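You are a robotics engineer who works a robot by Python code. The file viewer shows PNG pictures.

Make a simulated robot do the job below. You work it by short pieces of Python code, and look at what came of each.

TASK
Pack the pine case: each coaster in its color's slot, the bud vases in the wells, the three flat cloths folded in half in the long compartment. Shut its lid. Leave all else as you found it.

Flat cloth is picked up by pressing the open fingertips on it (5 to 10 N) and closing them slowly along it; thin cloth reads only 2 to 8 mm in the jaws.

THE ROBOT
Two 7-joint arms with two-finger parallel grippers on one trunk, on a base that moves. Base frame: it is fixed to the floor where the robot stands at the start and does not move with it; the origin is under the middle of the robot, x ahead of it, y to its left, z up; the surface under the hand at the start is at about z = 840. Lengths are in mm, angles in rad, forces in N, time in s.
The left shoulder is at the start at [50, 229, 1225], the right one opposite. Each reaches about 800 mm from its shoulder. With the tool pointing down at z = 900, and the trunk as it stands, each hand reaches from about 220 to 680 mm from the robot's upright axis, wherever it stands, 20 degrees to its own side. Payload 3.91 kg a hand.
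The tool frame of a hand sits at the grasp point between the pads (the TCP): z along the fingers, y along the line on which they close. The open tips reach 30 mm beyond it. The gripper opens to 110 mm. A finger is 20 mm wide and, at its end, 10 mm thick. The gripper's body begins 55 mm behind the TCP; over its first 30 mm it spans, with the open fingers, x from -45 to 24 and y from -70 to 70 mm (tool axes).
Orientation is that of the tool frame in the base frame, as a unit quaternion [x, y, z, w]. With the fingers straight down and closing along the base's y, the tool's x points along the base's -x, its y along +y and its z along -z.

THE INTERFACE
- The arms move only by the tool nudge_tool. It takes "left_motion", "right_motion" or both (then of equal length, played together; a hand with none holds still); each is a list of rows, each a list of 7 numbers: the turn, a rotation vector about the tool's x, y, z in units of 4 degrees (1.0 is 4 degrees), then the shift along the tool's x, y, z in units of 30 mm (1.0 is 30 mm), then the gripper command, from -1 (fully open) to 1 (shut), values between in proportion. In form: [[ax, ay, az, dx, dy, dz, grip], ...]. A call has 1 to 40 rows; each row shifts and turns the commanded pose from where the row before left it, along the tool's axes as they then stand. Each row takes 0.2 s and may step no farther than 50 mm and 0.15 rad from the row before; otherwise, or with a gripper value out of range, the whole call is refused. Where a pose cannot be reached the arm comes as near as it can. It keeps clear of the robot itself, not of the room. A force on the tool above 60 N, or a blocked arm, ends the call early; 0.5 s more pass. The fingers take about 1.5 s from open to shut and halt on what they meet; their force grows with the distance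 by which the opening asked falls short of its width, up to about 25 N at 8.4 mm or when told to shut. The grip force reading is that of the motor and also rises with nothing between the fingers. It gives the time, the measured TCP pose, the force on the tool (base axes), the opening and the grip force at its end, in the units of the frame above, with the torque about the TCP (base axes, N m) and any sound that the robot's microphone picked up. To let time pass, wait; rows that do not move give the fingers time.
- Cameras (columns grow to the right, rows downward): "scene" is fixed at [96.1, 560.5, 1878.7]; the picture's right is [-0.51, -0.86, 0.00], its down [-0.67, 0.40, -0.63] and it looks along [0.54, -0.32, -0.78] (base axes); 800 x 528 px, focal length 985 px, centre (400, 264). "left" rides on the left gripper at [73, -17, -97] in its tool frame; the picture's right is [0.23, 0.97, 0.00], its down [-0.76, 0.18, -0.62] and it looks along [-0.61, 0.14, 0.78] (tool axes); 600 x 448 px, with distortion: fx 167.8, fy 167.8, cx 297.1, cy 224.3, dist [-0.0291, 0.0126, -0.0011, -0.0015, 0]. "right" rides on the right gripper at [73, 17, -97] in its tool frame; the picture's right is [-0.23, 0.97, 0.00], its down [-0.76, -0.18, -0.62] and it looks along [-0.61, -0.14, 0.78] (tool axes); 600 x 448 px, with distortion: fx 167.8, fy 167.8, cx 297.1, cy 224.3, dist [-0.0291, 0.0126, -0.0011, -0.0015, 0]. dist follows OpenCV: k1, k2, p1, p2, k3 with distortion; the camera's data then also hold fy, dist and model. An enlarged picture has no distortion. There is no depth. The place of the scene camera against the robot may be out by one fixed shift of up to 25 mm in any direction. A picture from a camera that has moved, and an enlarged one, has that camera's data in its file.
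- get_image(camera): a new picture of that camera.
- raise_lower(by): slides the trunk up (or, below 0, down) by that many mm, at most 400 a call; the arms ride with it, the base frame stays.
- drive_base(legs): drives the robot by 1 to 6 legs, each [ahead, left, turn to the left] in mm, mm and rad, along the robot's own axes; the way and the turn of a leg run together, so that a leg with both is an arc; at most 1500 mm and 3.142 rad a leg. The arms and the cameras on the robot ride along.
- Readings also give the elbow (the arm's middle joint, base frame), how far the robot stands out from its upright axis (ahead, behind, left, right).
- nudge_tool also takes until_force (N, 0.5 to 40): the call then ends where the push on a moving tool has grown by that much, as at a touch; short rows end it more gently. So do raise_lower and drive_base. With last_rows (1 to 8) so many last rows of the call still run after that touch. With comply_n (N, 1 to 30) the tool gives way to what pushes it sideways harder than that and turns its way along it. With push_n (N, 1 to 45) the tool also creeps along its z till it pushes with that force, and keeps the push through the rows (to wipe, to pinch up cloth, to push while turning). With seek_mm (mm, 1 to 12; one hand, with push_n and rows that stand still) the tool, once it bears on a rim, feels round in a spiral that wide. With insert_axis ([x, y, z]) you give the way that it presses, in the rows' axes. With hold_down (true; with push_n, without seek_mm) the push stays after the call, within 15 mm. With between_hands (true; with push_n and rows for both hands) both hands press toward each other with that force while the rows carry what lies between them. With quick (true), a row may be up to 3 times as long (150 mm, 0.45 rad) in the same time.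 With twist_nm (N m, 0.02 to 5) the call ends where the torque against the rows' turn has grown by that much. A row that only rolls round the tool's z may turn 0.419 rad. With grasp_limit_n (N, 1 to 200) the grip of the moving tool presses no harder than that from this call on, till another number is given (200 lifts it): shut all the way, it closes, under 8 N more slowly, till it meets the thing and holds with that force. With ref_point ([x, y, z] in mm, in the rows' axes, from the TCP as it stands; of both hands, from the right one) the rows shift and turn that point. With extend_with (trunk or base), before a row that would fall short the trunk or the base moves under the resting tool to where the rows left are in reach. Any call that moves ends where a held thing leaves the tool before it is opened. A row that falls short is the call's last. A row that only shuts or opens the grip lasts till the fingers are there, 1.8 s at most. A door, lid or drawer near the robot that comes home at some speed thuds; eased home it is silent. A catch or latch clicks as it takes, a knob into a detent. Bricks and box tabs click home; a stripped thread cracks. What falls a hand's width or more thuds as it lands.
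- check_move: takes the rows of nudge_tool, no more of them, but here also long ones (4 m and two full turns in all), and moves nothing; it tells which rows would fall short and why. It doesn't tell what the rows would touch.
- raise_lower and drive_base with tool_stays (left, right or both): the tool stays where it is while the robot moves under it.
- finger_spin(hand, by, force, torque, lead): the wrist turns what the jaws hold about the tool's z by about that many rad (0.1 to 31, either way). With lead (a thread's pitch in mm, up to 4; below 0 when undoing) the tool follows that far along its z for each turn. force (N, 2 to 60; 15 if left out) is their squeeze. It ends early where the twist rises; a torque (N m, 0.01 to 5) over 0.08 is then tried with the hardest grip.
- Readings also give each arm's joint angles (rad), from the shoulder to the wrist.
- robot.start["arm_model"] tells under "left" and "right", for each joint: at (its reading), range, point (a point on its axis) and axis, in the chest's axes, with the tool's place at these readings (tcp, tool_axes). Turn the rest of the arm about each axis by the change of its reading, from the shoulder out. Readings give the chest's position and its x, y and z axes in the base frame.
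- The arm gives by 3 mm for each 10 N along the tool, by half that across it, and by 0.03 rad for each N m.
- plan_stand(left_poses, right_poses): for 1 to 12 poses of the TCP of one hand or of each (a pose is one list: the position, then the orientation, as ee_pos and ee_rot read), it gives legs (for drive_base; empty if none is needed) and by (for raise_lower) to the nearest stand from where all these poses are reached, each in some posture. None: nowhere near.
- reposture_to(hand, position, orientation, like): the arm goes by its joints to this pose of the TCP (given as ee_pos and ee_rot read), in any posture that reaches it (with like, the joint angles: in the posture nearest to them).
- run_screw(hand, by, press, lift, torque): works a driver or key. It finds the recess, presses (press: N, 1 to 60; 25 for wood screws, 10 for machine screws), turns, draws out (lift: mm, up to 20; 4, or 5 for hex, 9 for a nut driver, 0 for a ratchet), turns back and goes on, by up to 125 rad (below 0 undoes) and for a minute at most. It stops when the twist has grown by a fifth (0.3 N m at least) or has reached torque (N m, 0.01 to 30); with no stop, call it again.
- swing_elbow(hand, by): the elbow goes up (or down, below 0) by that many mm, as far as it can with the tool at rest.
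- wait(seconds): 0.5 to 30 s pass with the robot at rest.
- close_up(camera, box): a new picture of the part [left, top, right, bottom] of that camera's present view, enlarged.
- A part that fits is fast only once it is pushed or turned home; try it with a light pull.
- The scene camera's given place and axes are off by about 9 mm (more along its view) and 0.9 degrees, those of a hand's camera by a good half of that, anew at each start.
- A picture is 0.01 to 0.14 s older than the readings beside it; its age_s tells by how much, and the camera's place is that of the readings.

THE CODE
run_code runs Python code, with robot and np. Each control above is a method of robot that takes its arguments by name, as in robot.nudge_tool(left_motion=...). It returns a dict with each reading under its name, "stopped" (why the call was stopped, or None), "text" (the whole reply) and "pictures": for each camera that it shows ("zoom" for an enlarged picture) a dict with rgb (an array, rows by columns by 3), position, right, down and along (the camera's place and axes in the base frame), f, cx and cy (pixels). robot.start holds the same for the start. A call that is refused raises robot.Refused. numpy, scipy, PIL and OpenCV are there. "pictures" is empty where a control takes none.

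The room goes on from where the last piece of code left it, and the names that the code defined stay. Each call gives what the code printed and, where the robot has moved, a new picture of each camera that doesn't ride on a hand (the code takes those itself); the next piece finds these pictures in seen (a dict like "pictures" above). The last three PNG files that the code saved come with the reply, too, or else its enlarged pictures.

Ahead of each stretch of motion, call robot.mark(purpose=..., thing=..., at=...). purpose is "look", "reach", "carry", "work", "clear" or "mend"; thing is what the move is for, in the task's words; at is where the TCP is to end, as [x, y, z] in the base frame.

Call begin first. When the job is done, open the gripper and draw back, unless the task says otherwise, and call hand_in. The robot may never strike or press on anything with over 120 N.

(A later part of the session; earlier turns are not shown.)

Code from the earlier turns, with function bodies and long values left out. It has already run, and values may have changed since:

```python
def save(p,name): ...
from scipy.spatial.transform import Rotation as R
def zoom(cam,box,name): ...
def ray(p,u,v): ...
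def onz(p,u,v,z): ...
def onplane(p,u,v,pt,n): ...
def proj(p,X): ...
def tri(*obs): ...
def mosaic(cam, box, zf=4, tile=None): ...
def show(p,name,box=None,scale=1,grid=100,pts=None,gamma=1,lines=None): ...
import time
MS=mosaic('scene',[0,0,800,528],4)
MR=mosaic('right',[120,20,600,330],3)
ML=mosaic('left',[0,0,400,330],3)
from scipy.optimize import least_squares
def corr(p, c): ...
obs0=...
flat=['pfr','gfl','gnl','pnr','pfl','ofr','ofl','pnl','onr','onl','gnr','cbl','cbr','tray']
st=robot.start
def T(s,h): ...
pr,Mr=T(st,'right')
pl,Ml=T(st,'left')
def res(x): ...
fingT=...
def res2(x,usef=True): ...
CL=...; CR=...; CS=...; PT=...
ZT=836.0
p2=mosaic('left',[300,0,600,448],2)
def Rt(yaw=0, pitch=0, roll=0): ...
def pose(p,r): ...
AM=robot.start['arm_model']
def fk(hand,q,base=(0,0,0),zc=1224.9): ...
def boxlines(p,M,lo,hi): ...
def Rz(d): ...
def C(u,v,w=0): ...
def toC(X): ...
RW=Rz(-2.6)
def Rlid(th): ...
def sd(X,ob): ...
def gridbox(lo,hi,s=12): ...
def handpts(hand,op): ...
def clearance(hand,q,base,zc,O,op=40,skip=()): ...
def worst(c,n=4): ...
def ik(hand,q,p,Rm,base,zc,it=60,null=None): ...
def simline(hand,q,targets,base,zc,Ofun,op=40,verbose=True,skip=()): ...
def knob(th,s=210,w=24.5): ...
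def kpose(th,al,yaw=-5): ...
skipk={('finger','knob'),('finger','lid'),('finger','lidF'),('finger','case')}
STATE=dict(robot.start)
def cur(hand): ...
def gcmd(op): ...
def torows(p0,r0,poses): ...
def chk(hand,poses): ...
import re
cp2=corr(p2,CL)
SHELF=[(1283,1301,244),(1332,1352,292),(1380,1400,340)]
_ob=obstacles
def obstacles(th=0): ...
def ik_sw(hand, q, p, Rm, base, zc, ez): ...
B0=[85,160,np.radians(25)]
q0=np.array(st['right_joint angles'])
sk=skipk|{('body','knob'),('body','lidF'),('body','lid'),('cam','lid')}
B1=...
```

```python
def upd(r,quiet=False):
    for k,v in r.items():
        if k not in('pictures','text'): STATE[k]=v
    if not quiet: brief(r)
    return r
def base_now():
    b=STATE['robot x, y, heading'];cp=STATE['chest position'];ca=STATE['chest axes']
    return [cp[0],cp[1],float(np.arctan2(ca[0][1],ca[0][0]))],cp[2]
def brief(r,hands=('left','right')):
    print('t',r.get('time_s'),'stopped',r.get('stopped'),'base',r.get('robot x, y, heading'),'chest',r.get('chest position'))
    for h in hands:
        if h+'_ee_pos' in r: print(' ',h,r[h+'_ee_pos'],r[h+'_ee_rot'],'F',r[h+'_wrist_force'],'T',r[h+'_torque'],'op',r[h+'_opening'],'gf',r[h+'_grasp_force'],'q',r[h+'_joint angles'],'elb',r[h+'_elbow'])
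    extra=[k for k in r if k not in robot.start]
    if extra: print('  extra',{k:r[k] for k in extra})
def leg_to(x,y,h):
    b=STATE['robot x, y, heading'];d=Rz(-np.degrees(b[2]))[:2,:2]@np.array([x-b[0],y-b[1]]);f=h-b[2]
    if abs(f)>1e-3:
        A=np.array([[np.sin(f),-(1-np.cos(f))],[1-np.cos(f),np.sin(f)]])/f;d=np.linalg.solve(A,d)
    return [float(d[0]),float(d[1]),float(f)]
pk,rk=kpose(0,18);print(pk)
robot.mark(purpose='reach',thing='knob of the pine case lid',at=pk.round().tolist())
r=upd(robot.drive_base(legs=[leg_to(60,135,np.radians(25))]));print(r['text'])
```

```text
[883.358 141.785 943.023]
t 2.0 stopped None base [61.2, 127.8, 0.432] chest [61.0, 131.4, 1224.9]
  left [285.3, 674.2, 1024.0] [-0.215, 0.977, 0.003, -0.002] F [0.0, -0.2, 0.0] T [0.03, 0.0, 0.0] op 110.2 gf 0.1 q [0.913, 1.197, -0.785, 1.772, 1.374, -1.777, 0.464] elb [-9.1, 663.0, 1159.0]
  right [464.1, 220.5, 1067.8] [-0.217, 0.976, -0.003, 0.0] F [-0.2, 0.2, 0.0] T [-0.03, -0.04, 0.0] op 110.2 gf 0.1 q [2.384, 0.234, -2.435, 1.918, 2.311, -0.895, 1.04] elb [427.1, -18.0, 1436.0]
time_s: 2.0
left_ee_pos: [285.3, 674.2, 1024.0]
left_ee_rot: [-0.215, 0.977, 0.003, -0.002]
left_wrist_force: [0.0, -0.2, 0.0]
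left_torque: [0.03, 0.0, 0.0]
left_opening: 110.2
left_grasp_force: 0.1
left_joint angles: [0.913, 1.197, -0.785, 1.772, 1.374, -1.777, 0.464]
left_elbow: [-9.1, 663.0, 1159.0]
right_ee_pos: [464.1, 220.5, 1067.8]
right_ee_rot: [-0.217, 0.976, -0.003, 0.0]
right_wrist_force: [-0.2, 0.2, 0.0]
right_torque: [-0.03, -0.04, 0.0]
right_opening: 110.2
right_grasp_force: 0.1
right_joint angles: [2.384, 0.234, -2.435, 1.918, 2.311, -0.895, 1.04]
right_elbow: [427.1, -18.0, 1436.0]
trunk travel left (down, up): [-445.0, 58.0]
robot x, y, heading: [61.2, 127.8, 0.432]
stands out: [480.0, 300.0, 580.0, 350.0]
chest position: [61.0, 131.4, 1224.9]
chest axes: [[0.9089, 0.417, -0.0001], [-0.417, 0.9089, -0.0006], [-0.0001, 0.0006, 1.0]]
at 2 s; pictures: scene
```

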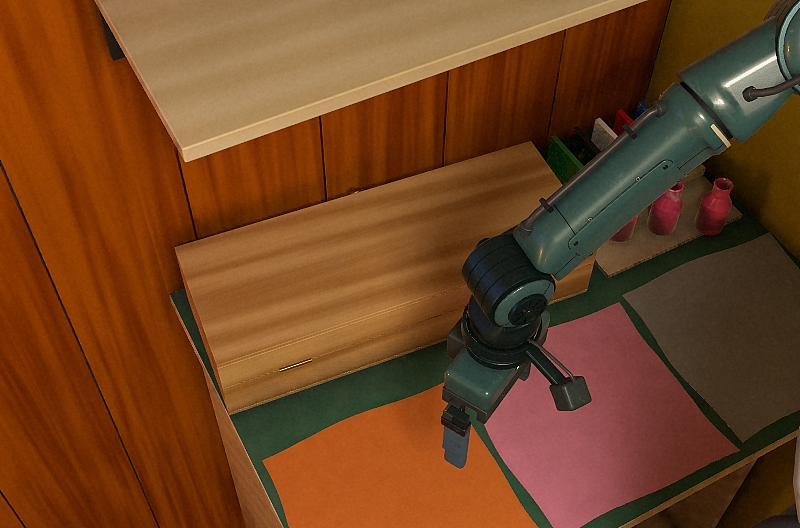

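```python
ST1=dict(STATE)
MS1=mosaic('scene',[420,220,620,480],5)
MR1=mosaic('right',[0,0,600,330],3)
pr1,Mr1=T(ST1,'right')
ln=boxlines(pr1,Mr1,[-24,-56,-112],[24,56,-55])+boxlines(pr1,Mr1,[-10,55,-50],[10,65,30])+boxlines(pr1,Mr1,[55,-5,-125],[97,39,-82])
show(corr(MS1,CS),'a.png',lines=ln,gamma=0.7)
show(corr(MR1,CR),'b.png',pts=[PT[n] for n in PT],scale=0.85)
pL=robot.get_image(camera='left')['pictures']['left'];show(pL,'c.png',scale=1.6)
```

```text
at 2 s; pictures: a.png, b.png, c.png
```

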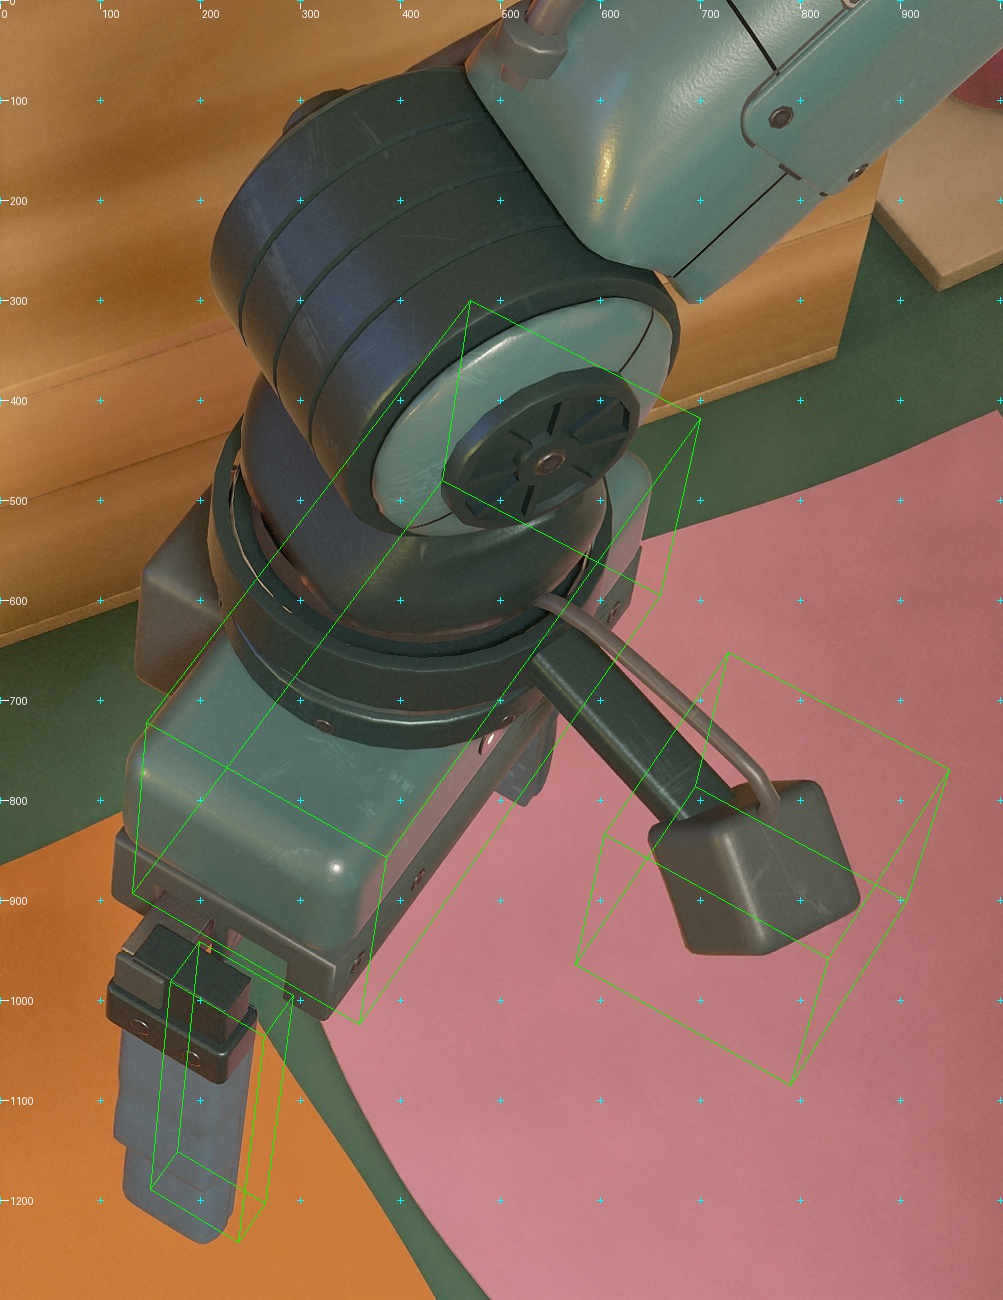

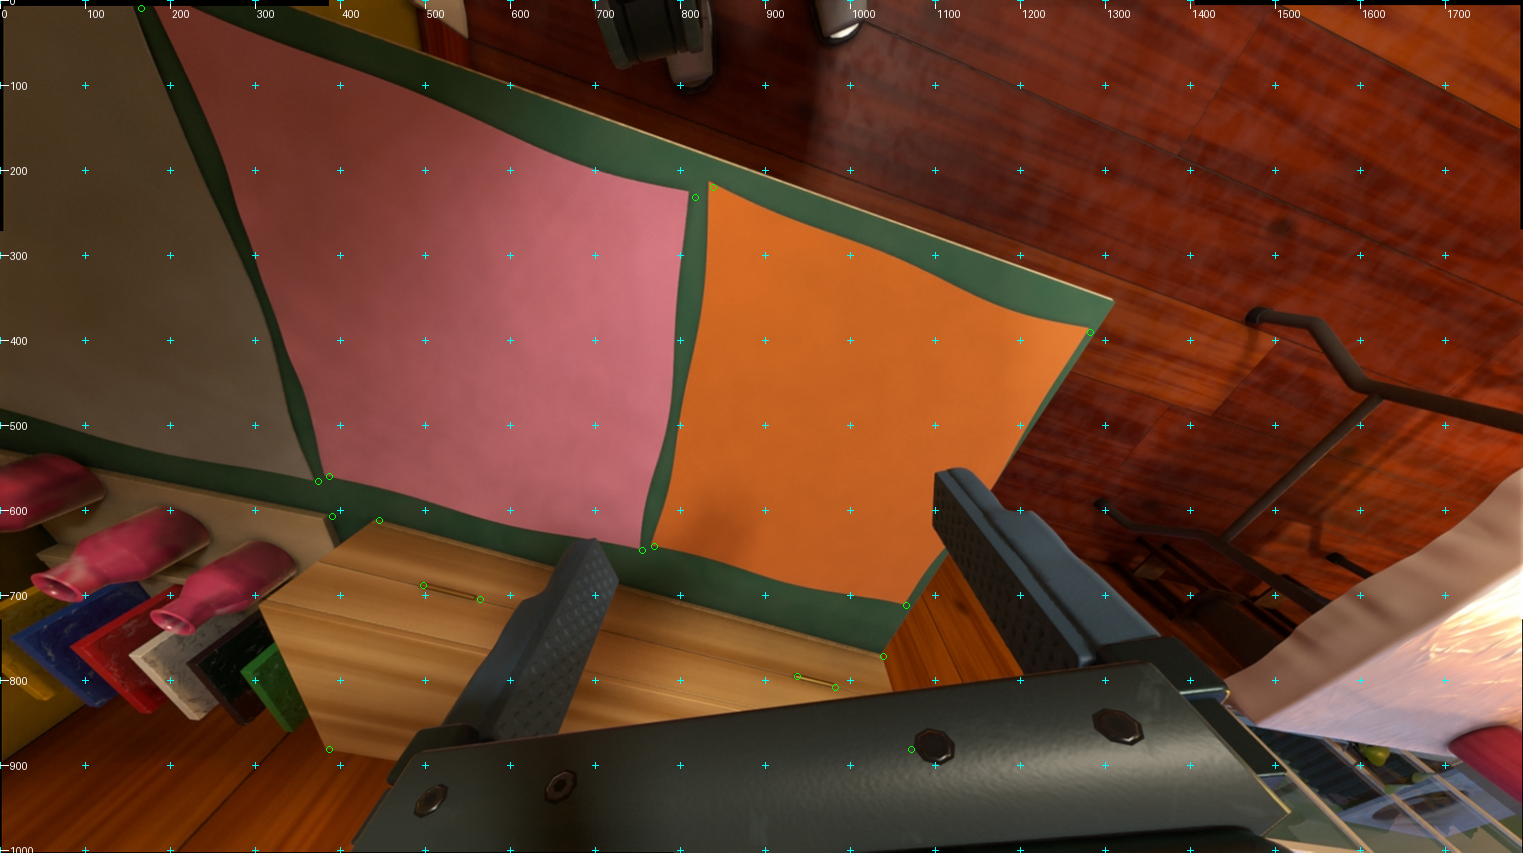

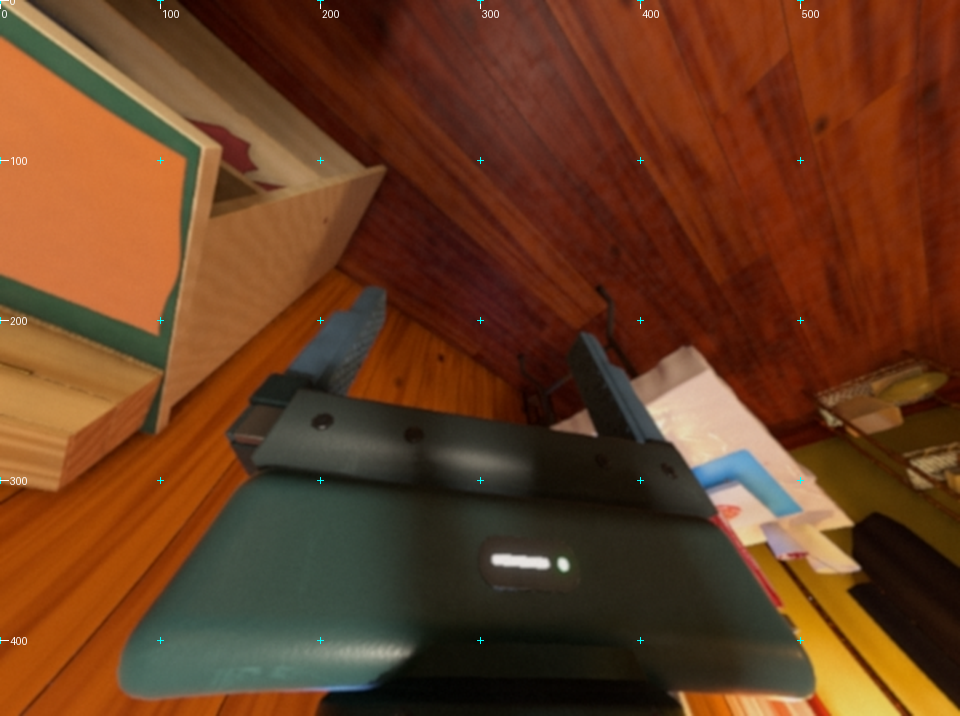

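```python
ML1=mosaic('left',[0,0,270,330],4)
c=corr(ML1,CL)
show(c,'a.png',gamma=0.7,pts=[PT[n] for n in('onl','ofl','cbl','ctl','hl1','hl2')])
```

```text
at 2 s; pictures: a.png
```

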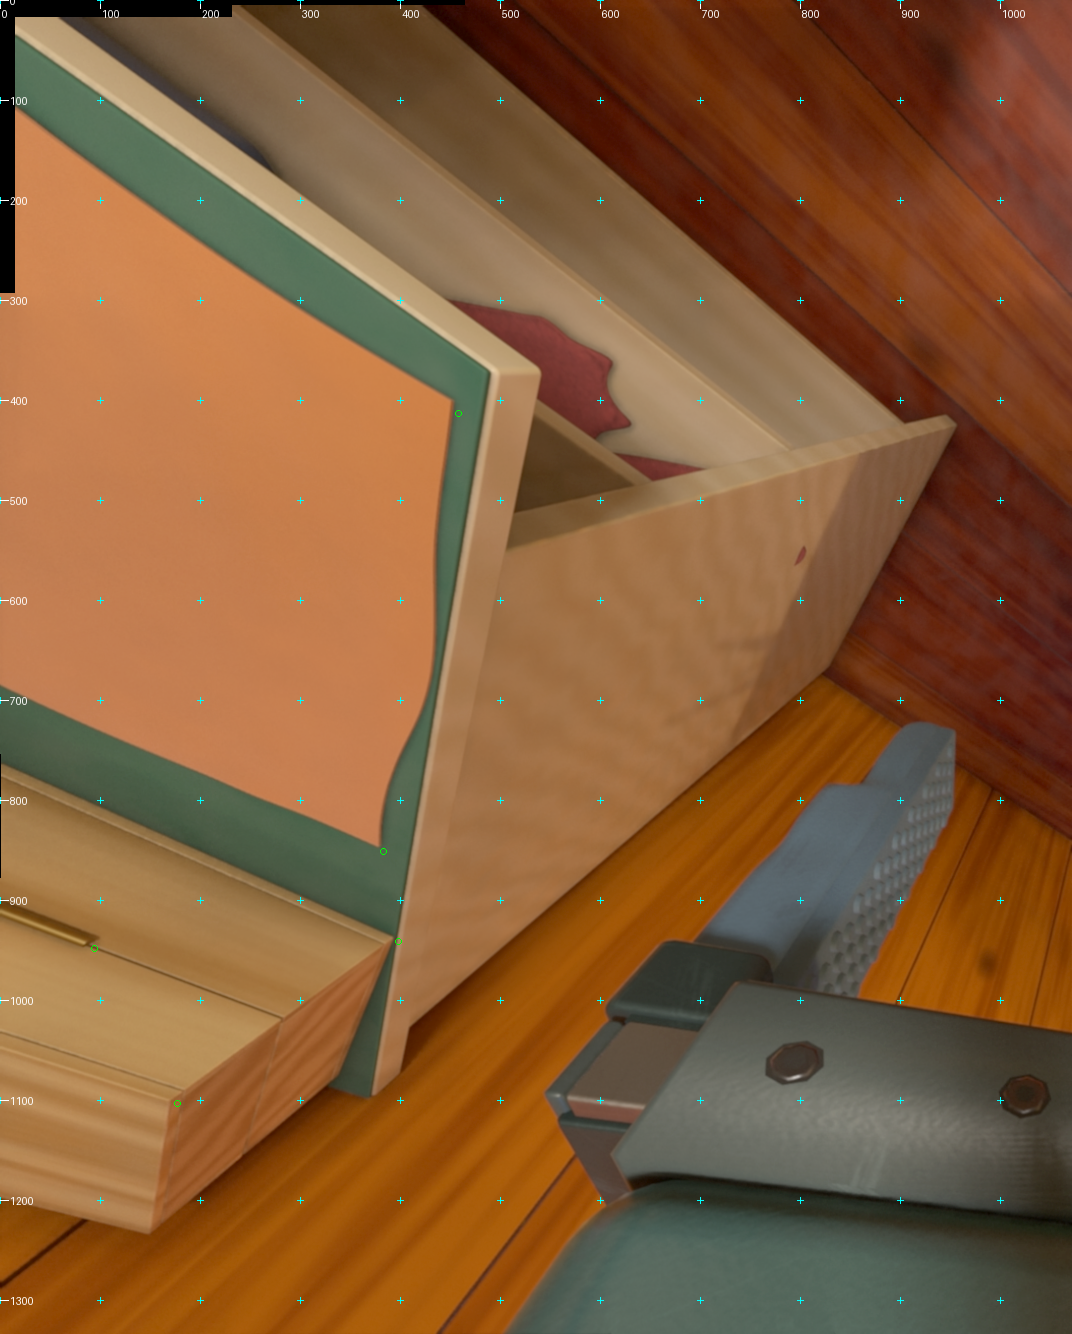

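```python
print('panel foot',onz(c,957,425,0),'rear',onz(c,826,672,0),'panel top',onplane(c,506,551,[0,432,0],[0,1,0]),'table corner',onz(c,493,372,ZT))
b0,zc=base_now();qr=np.array(STATE['right_joint angles'])
B1=[150,135,np.radians(25)]
pm=np.array([650,138,1075.]);rm=Rt(-5,24)
q1,ep,er=ik_sw('right',[1.3,.9,-1.3,1.8,1.1,-1.7,1.4],pm,rm.as_matrix(),b0,zc,1185);print(q1,ep,er)
for s in np.linspace(0,1,8):
    q=qr+(q1-qr)*s;t,_,pts,_=fk('right',q,b0);print('  ',t.round(),pts[3].round(),worst(clearance('right',q,b0,zc,obstacles(0),110),3))
print(fk('right',q1,B1)[0],worst(clearance('right',q1,B1,zc,obstacles(0),110)))
```

```text
panel foot [467.504 413.031   0.   ] rear [916.821 391.911   0.   ] panel top [448.732 432.    813.498] table corner [370.291 435.602 836.   ]
[ 1.375  0.759 -1.235  1.747  1.041 -1.731  1.388] 2.0852540459705547e-06 4.567108527800893e-09
   [ 464.  220. 1067.] [ 427.  -18. 1436.] [('fore-shelf2', 96), ('upper-shelf2', 103), ('wrist-shelf2', 128)]
   [ 458.  235. 1062.] [ 456.  -27. 1401.] [('upper-shelf2', 69), ('fore-shelf2', 71), ('upper-shelf1', 124)]
   [ 466.  247. 1063.] [ 479.  -39. 1364.] [('upper-shelf2', 47), ('fore-shelf2', 49), ('upper-shelf1', 94)]
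   [ 487.  253. 1067.] [ 496.  -54. 1325.] [('upper-shelf2', 46), ('fore-shelf2', 48), ('upper-shelf1', 76)]
   [ 520.  250. 1073.] [ 506.  -71. 1286.] [('upper-shelf2', 66), ('fore-shelf2', 68), ('upper-shelf1', 74)]
   [ 561.  231. 1076.] [ 509.  -92. 1249.] [('upper-shelf1', 89), ('fore-shelf1', 91), ('wrist-shelf1', 93)]
   [ 607.  194. 1077.] [ 507. -115. 1215.] [('wrist-shelf1', 71), ('fore-shelf1', 81), ('wrist-shelf2', 86)]
   [ 650.  138. 1075.] [ 498. -140. 1185.] [('wrist-shelf1', 56), ('wrist-shelf0', 66), ('fore-shelf1', 66)]
[ 738.948  145.244 1075.   ] [('wrist-shelf0', -5), ('fore-shelf0', 4), ('wrist-shelf1', 39), ('fore-shelf1', 49)]
at 2 s; pictures: none, as the robot has not moved
```

```python
pm=np.array([680,134,1040.]);rm=Rt(-5,22)
q1,ep,er=ik_sw('right',q1,pm,rm.as_matrix(),b0,zc,1180);print(q1,ep,er)
W=[]
for s in np.linspace(0,1,8):
    q=qr+(q1-qr)*s;W.append(min(clearance('right',q,b0,zc,obstacles(0),110).values()))
print(np.round(W),worst(clearance('right',q1,B1,zc,obstacles(0),110)))
assert min(W)>25
r=upd(robot.reposture_to(hand='right',position=pm.tolist(),orientation=rm.as_quat().tolist(),like=q1.tolist()))
if r['stopped'] is None and r['right_elbow'][2]<1230:
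    r=upd(robot.drive_base(legs=[leg_to(150,135,np.radians(25))]))
```

```text
[ 1.36   0.751 -1.3    1.609  1.047 -1.609  1.313] 2.7827573747666665e-06 3.811482682708191e-09
[96. 69. 47. 47. 69. 82. 70. 52.] [('wrist-shelf0', 22), ('fore-shelf0', 32), ('finger-lid', 61), ('wrist-shelf1', 71)]
t 4.6 stopped None base [61.3, 128.1, 0.434] chest [61.2, 131.3, 1224.9]
  left [285.4, 674.3, 1024.5] [-0.215, 0.977, 0.003, -0.002] F [0.2, 0.2, -0.1] T [-0.02, 0.02, 0.01] op 110.2 gf 0.1 q [0.913, 1.197, -0.785, 1.772, 1.374, -1.777, 0.464] elb [-9.1, 663.0, 1159.0]
  right [680.2, 134.2, 1039.6] [0.041, 0.981, -0.008, 0.191] F [-0.3, 0.2, 0.3] T [-0.01, -0.01, -0.02] op 110.2 gf 0.0 q [1.337, 0.747, -1.267, 1.609, 1.03, -1.621, 1.302] elb [498.0, -136.1, 1175.0]
t 6.0 stopped None base [149.4, 138.9, 0.433] chest [150.6, 138.6, 1224.8]
  left [374.0, 681.9, 1024.6] [-0.216, 0.976, 0.003, -0.002] F [0.3, 0.0, 0.1] T [0.01, 0.03, -0.01] op 110.2 gf 0.1 q [0.913, 1.197, -0.785, 1.772, 1.374, -1.777, 0.464] elb [79.0, 669.9, 1158.9]
  right [769.5, 143.2, 1039.5] [0.039, 0.981, -0.008, 0.191] F [-0.1, -0.2, 0.3] T [0.02, -0.01, 0.02] op 110.2 gf 0.1 q [1.339, 0.747, -1.269, 1.609, 1.031, -1.62, 1.3] elb [587.9, -128.0, 1175.2]
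at 6 s; pictures: scene
```

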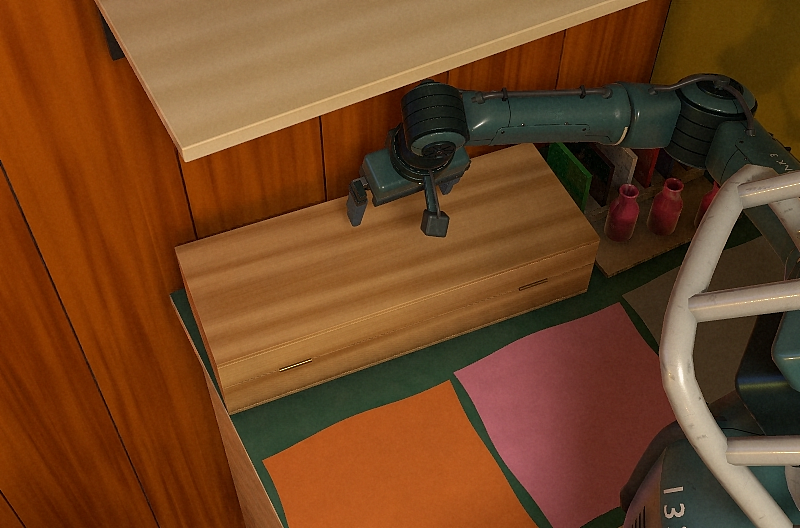

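```python
ST2=dict(STATE)
MR2=mosaic('right',[0,0,600,448],3)
c=corr(MR2,CR)
show(c,'a.png',scale=0.8,gamma=0.75,pts=[PT[n] for n in PT]+[knob(0),C(190,251,49),C(190,-251,49),C(0,-251,49),C(190,0,49)])
z=robot.close_up(camera='right',box=[270,190,370,265])['pictures']['zoom'];show(corr(z,CR),'b.png',scale=2,gamma=0.7,pts=[knob(0),C(190,0,49)],grid=50)
```

```text
at 6 s; pictures: a.png, b.png
```

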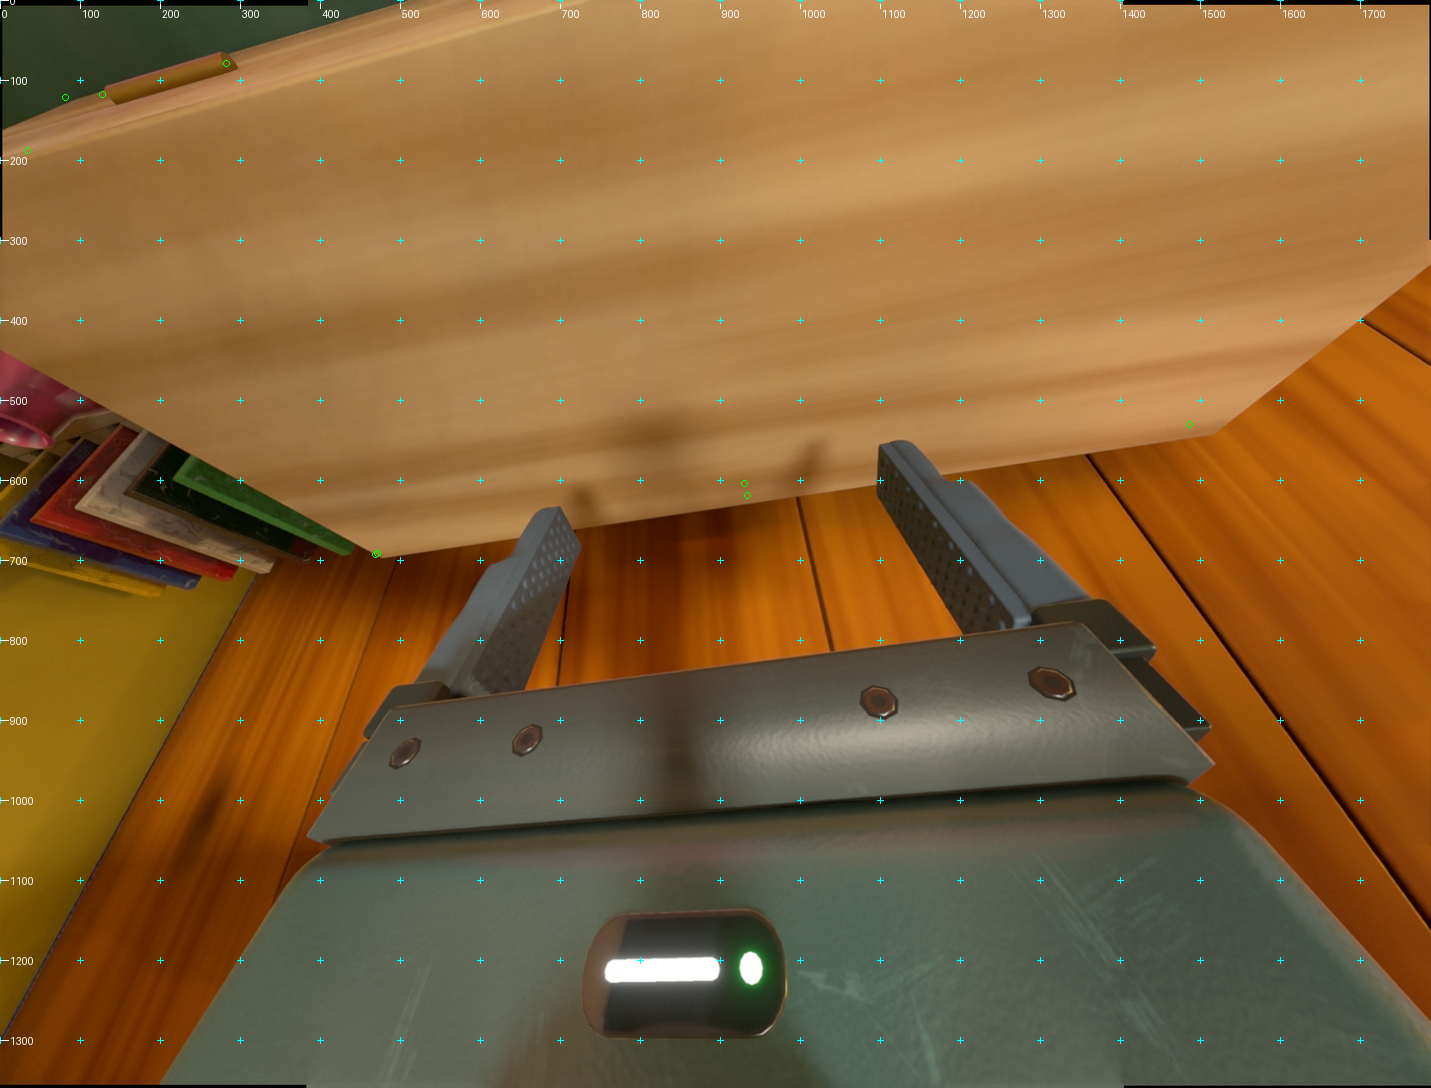

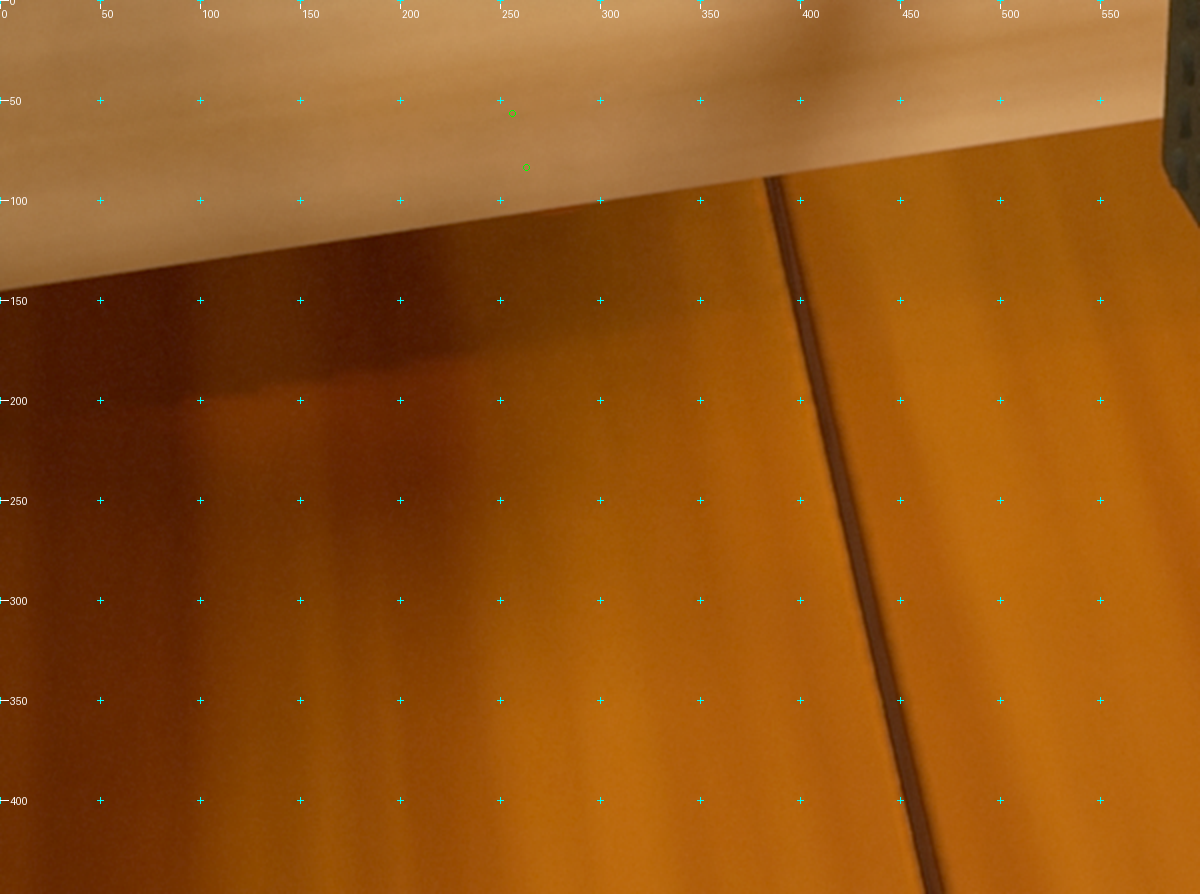

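```python
# general fit: shared mount error per camera, small pose error per hand picture
PICS={'S':('scene',MS),'R':('right',MR),'L':('left',ML),'R1':('right',MR1),'L1':('left',ML1),'R2':('right',MR2)}
OBS={n:dict(v) for n,v in obs0.items()}
def add(pic,d,s=1):
    for n,uv in d.items(): OBS.setdefault(n,{})[pic]=(uv[0]/s,uv[1]/s)
add('R1',dict(pnl=(689,191),onr=(709,181),onl=(1090,328),ofl=(906,603),ofr=(652,546),pfl=(640,548),pfr=(325,476),gfl=(314,481),cbr=(374,519),cbl=(883,656),ctfr=(325,748),ctr=(258,598),tray=(326,517)),0.85)
add('L1',dict(onl=(454,400),ofl=(380,846),cbl=(393,937),ctl=(171,1099),ctfl=(150,1233),hl1=(92,941)))
add('R2',dict(ctfr=(383,557),ctfl=(1216,434),hr2=(110,95),hr1=(229,61)),0.8)
add('S',dict(ctfl=(698,989),ctr=(2400,951)))
LINES={'seamB':{'S':[(1280,462),(1306,800)],'R2':[(996,621),(1041,812)]},'seamA':{'S':[(700,575),(787,958)],'R2':[(1359,569),(1787,1156)]},
       'seamC':{'S':[(1792,283),(1771,665)],'R2':[(710,700),(696,856)]},'corner':{'S':[(2608,300),(2580,406)],'R2':[(319,719),(0,1300)]}}
L0={'seamB':[925,200],'seamA':[932,380],'seamC':[915,20],'corner':[900,-390]}
def fit(verbose=True):
    global CS,CR,CL,PERR,PT,ZT,LX
    names=list(OBS);pn=[k for k in PICS if PICS[k][0]!='scene'];ln=list(LINES)
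    mi={'scene':0,'right':1,'left':2}
    X0=[PT[n] if n in PT else tri(*[(PICS[k][1],*uv) for k,uv in OBS[n].items()])[0] for n in names]
    def cams_(x):
        return {k:corr(p,x[6*mi[c]:6*mi[c]+6]+(x[21+6*pn.index(k):27+6*pn.index(k)] if k in pn else 0)) for k,(c,p) in PICS.items()}
    o=21+6*len(pn);o2=o+3*len(names)
    def rs(x,rep=False):
        cs=cams_(x);X=x[o:o2].reshape(-1,3);r=[]
        for n,Xi in zip(names,X):
            for k,uv in OBS[n].items():
                e=(proj(cs[k],Xi)[0]-uv);r+=list(e/(2 if PICS[k][0]=='scene' else 1.5))
                if rep and np.abs(e).max()>3.5: print('  res',n,k,e.round(1))
            if n in flat: r.append((Xi[2]-x[18]-(1.5 if n[0] in 'pgo' else 0))/0.7)
        for n,xy in zip(ln,x[o2:].reshape(-1,2)):
            for k,uvs in LINES[n].items():
                a,b=proj(cs[k],[[*xy,950],[*xy,1050]]);d=(b-a)/np.linalg.norm(b-a)
                for uv in uvs:
                    e=(uv[0]-a[0])*d[1]-(uv[1]-a[1])*d[0];r.append(e/2.5)
                    if rep and abs(e)>4: print('  res',n,k,round(e,1))
        r+=list(x[0:3]/14)+list(x[3:6]/0.01)
        for i in(1,2): r+=list(x[6*i:6*i+3]/3.5)+list(x[6*i+3:6*i+6]/0.007)
        for i in range(len(pn)): r+=list(x[21+6*i:24+6*i]/2.2)+list(x[24+6*i:27+6*i]/0.005)
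        r+=[(x[18]-840)/5,x[19]/2,x[20]/3]
        for k,Xf,uv in fingT:
            Xf=np.array(Xf,float);Xf[2]+=x[20];Xf[1]+=np.sign(Xf[1])*x[19]
            r+=list((proj(corr(PICS[k][1],x[6:12] if k=='R' else x[12:18]),(pr+Mr@Xf) if k=='R' else (pl+Ml@Xf))[0]-uv)/3)
        return np.array(r)
    x0=np.r_[CS,CR,CL,ZT,0,0,np.zeros(6*len(pn)),np.ravel(X0),np.ravel([L0[n] for n in ln])]
    s=least_squares(rs,x0,x_scale='jac',loss='soft_l1',f_scale=2,max_nfev=25);x=s.x;rs(x,True)
    CS,CR,CL,ZT=x[0:6],x[6:12],x[12:18],x[18];PERR={k:x[21+6*i:27+6*i] for i,k in enumerate(pn)}
    PT={n:X for n,X in zip(names,x[o:o2].reshape(-1,3))};LX=dict(zip(ln,x[o2:].reshape(-1,2)))
    print('cost',s.cost,'ZT',ZT,'finger',x[19:21]);print(CS,CR,CL,sep='\n')
    if verbose:
        for k in pn:
            p=PICS[k][1];print(k,'world shift',np.stack([p['right'],p['down'],p['along']],1)@PERR[k][:3],PERR[k][3:])
        print({n:PT[n].round(1).tolist() for n in names});print(LX)
    return cams_(x)
t0=time.time();CAM=fit();print(time.time()-t0)
```

```text
res ctr S [5.  0.7]
cost 35.56328014333065 ZT 837.8869809487974 finger [ 0.293 -0.843]
[  3.911  -0.65  -21.152   0.      0.01   -0.004]
[-2.935 -4.642  3.343  0.006 -0.001 -0.005]
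[-3.296 -2.723 -8.645 -0.003 -0.007 -0.01 ]
R world shift [-0.14   0.209  0.107] [-0.001  0.003  0.002]
L world shift [-0.632 -0.808  1.98 ] [-0.001 -0.    -0.001]
R1 world shift [ 1.827  2.259 -0.016] [0.002 0.003 0.003]
L1 world shift [0.568 0.36  0.957] [-0.003 -0.002 -0.003]
R2 world shift [-0.531 -1.64  -3.817] [ 0.001 -0.006 -0.007]
{'pfr': [608.6, -103.1, 839.4], 'gfl': [615.7, -113.6, 839.1], 'gnl': [366.1, -98.5, 839.4], 'pnr': [359.6, -88.7, 839.3], 'pfl': [626.4, 149.4, 839.3], 'ofr': [620.3, 159.4, 839.5], 'ofl': [637.8, 411.6, 839.1], 'pnl': [377.5, 164.0, 839.9], 'onr': [371.1, 173.6, 839.1], 'onl': [388.8, 426.7, 839.1], 'gnr': [349.2, -351.8, 839.4], 'cbl': [714.2, 419.3, 838.3], 'cbr': [645.1, -77.2, 838.2], 'tray': [650.0, -116.4, 837.9], 'ctl': [714.4, 419.6, 949.0], 'ctfr': [834.9, -104.8, 947.8], 'hl1': [702.7, 350.8, 900.1], 'hl2': [697.8, 310.6, 899.0], 'hr1': [659.1, 32.7, 899.5], 'hr2': [653.2, -7.9, 900.2], 'ctr': [649.3, -82.9, 942.4], 'ctfl': [901.8, 393.6, 949.9]}
{'seamB': array([922.312, 171.061]), 'seamA': array([931.277, 356.365]), 'seamC': array([886.295,   5.222]), 'corner': array([ 899.836, -388.012])}
4.973397731781006
at 6 s; pictures: none, as the robot has not moved
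```

```python
HC=np.array([679.7,171.1,899.7]);RC=Rz(-7.95)
GRIP={'left':-1.0,'right':-1.0}
def dense(p0,r0,g0,wps):
    # wps: (pos,rot,grip command or None,blend radius)
    Pn=[np.array(p0,float)]+[np.array(w[0],float) for w in wps];Rn=[r0]+[w[1] for w in wps];G=[g0]
    for w in wps: G.append(G[-1] if w[2] is None else w[2])
    Bl=[0]+[(w[3] if len(w)>3 else 40) for w in wps[:-1]]+[0]
    Q=[Rn[0].as_quat()]
    for r in Rn[1:]:
        q=r.as_quat();Q.append(q if q@Q[-1]>0 else -q)
    V=[np.r_[p,q,g] for p,q,g in zip(Pn,Q,G)]
    Ls=[max(np.linalg.norm(Pn[i+1]-Pn[i]),200*(Rn[i].inv()*Rn[i+1]).magnitude(),1e-3) for i in range(len(V)-1)]
    out=[V[0]]
    for i in range(1,len(V)):
        if i<len(V)-1 and Bl[i]>0:
            a=V[i]+(V[i-1]-V[i])*min(Bl[i]/Ls[i-1],0.5 if i>1 else 0.9);b=V[i]+(V[i+1]-V[i])*min(Bl[i]/Ls[i],0.5 if i<len(V)-2 else 0.9)
            out+=list(np.linspace(out[-1],a,25)[1:])+[(1-s)**2*a+2*s*(1-s)*V[i]+s*s*b for s in np.linspace(0,1,25)[1:]]
        else: out+=list(np.linspace(out[-1],V[i],25)[1:])
    return np.array(out)
def cost(D,v,w):
    rr=R.from_quat(D[:,3:7]);return np.maximum(np.linalg.norm(np.diff(D[:,:3],axis=0),axis=1)/v,(rr[:-1].inv()*rr[1:]).magnitude()/w)+1e-9
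def sample(D,c,ta=0.45,tb=0.6,n=None):
    s=np.r_[0,np.cumsum(c)];Tt=s[-1]
    if n is None: n=max(2,int(np.ceil((Tt+(ta+tb)/2)/0.2)))
    tt=np.linspace(0,n*0.2,400);vel=np.minimum(1,np.minimum(tt/max(ta,1e-6),(tt[-1]-tt)/max(tb,1e-6))+0.02);ss=np.r_[0,np.cumsum((vel[1:]+vel[:-1])/2)];ss*=Tt/ss[-1]
    sk_=np.interp(np.arange(1,n+1)*0.2,tt,ss)
    X=np.stack([np.interp(sk_,s,D[:,j]) for j in range(8)],1)
    return [(x[:3],R.from_quat(x[3:7]),float(np.clip(x[7],-1,1))) for x in X]
def path(hand,wps,v=190,w=0.6,ta=0.45,tb=0.6,start=None):
    p0,r0=cur(hand) if start is None else start[:2]
    D=dense(p0,r0,GRIP[hand] if start is None else start[2],wps);return sample(D,cost(D,v,w),ta,tb)
LID=0
def sim(hand,poses,O=None,skip=(),q=None,base=None,zc=None,verbose=True,ths=None,extra=None):
    b,z=base_now();b=b if base is None else base;z=z if zc is None else zc
    q=np.array(STATE[hand+'_joint angles']) if q is None else q;W={};E=0;lim=9;rg=np.array(AM[hand]['range'])
    for i,(p,r,g) in enumerate(poses):
        q,ep,er=ik(hand,q,np.array(p),r.as_matrix(),b,z);E=max(E,ep,er*200);lim=min(lim,(q-rg[:,0]).min(),(rg[:,1]-q).min())
        Oi=O if O is not None else obstacles(LID if ths is None else ths[i])
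        for k,v in clearance(hand,q,b,z,Oi,(1-g)*55,skip).items(): W[k]=min(W.get(k,1e9),v)
    if verbose: print('sim',len(poses),'rows q',q.round(2),'elb',fk(hand,q,b,z)[2][3].round(),'err',round(E,1),'lim',round(lim,2),worst(W,5))
    return q,W,E
def go(hand,poses,quiet=False,**kw):
    rows=torows(*cur(hand),poses)
    r=robot.nudge_tool(**{hand+'_motion':rows},**kw);upd(r,True);GRIP[hand]=poses[-1][2]
    if not quiet:
        brief(r,(hand,));p,ro=cur(hand);print('  off aim',(p-poses[-1][0]).round(1),np.degrees((ro*poses[-1][1].inv()).as_rotvec()).round(2))
    return r
pk,rk=kpose(0,18,-6);zk=rk.as_matrix()[:,2];print(pk)
ps=path('right',[(pk-zk*48+[2,0,2],rk,gcmd(50))],v=150)
q,W,E=sim('right',ps,skip=skipk)
print(chk('right',ps))
robot.mark(purpose='reach',thing='knob of the pine case lid',at=pk.round().tolist())
r=go('right',ps)
```

```text
[880.921 142.766 945.123]
sim 7 rows q [ 1.35  0.53 -1.28  0.98  1.06 -1.42  0.97] elb [ 597.  -62. 1168.] err 0.0 lim 0.4 [('wrist-shelf0', 25), ('body-backwall', 29), ('finger-backwall', 33), ('fore-shelf0', 35), ('wrist-backwall', 68)]
every row is in reach
t 8.0 stopped None base [149.9, 139.0, 0.433] chest [150.6, 138.8, 1224.8]
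  right [868.2, 144.5, 993.0] [0.05, 0.986, -0.007, 0.156] F [-0.6, 0.3, 0.4] T [-0.03, -0.06, -0.01] op 49.7 gf 0.1 q [1.335, 0.529, -1.258, 0.981, 1.04, -1.431, 0.96] elb [597.0, -61.9, 1165.9]
  extra {"right joints allow a turn about the tool's z of": [2.094, -4.014]}
  off aim [0.  0.2 0.2] [0.1  0.01 0.21]
at 8 s; pictures: scene
```

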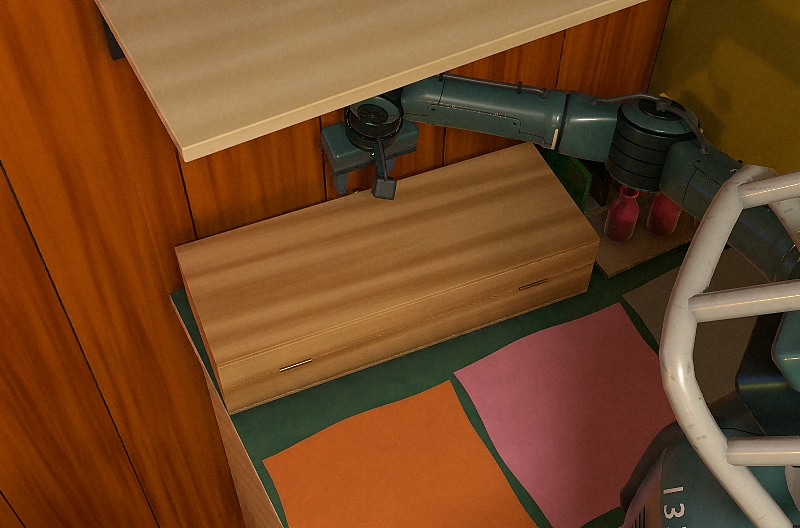

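```python
ST3=dict(STATE)
MR3=mosaic('right',[0,0,600,330],3)
c=corr(MR3,CR+PERR['R2'])
show(c,'a.png',scale=0.8,gamma=0.75,pts=[knob(0),C(190,251,49),C(190,-251,49),C(190,0,49)])
z3=robot.close_up(camera='right',box=[250,150,370,240])['pictures']['zoom'];show(corr(z3,CR+PERR['R2']),'b.png',scale=2,gamma=0.7,pts=[knob(0),C(190,0,49)],grid=50)
```

```text
at 8 s; pictures: a.png, b.png
```

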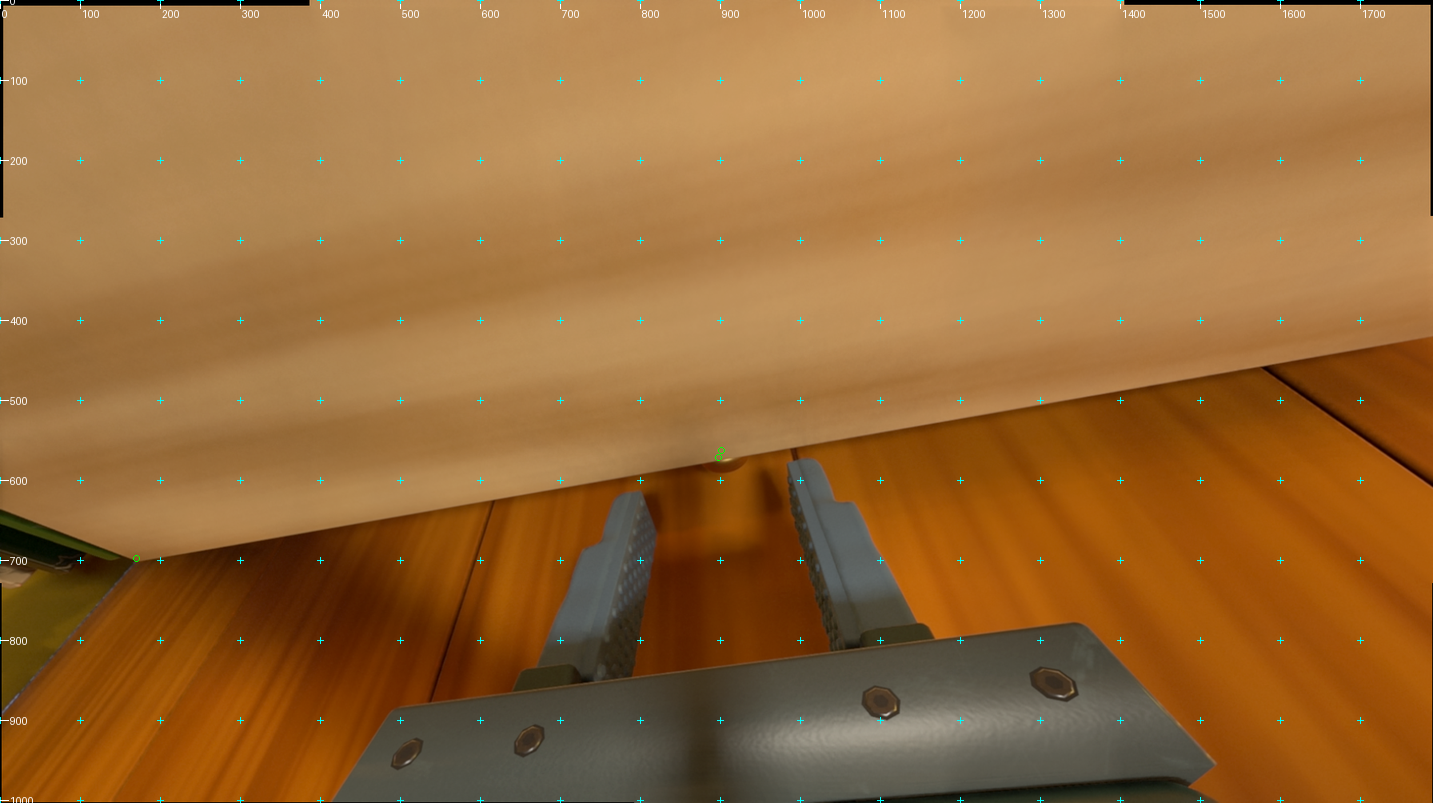

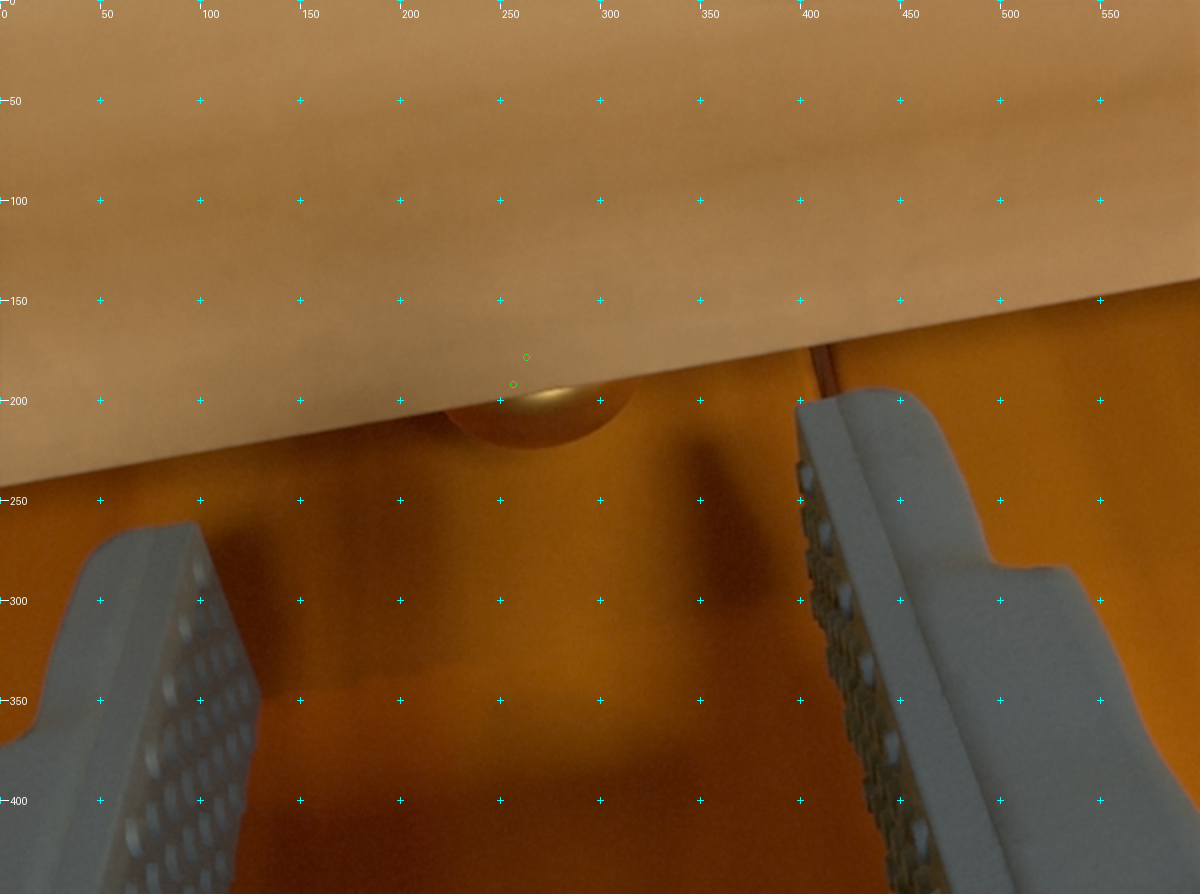

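```python
dK=np.array([0.5,1.6,3.8])   # told minus true, in this posture
xk=rk.as_matrix()[:,0]
pg=knob(0)+[0.8,0.8,0]+dK-zk*21-xk*2.5
ps=path('right',[(pg,rk,gcmd(36))],v=60)
r=go('right',ps,until_force=6)
if r['stopped'] is None:
    p_,r_=cur('right');r=go('right',[(p_,r_,1.0)])
z=robot.close_up(camera='right',box=[200,140,400,290])['pictures']['zoom'];show(z,'a.png',scale=1.6,gamma=0.7,grid=0)
```

```text
t 10.6 stopped None base [149.9, 139.0, 0.433] chest [150.6, 138.6, 1224.8]
  right [884.6, 144.3, 948.8] [0.056, 0.986, -0.008, 0.154] F [0.0, 0.1, 0.5] T [-0.02, 0.02, -0.01] op 36.7 gf 0.0 q [1.288, 0.445, -1.257, 0.787, 1.018, -1.319, 0.89] elb [593.1, -36.8, 1149.8]
  extra {"right joints allow a turn about the tool's z of": [2.269, -3.84]}
  off aim [-0.3 -0.6  0.1] [ 0.11  0.24 -0.49]
t 11.3 stopped None base [149.9, 139.0, 0.433] chest [150.8, 139.1, 1224.8]
  right [884.9, 147.0, 948.8] [0.055, 0.986, -0.007, 0.155] F [1.4, 4.0, 0.4] T [-0.03, 0.0, -0.02] op 21.2 gf 25.2 q [1.288, 0.442, -1.257, 0.785, 1.019, -1.316, 0.89] elb [592.8, -36.1, 1150.1]
  extra {'left_mean force': [0.11, 0.0, 0.04], 'right_mean force': [0.8, 2.5, 0.42], "right joints allow a turn about the tool's z of": [2.269, -3.84]}
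  off aim [0.3 2.7 0. ] [ 0.09 -0.12  0.13]
at 11 s; pictures: scene, a.png
```

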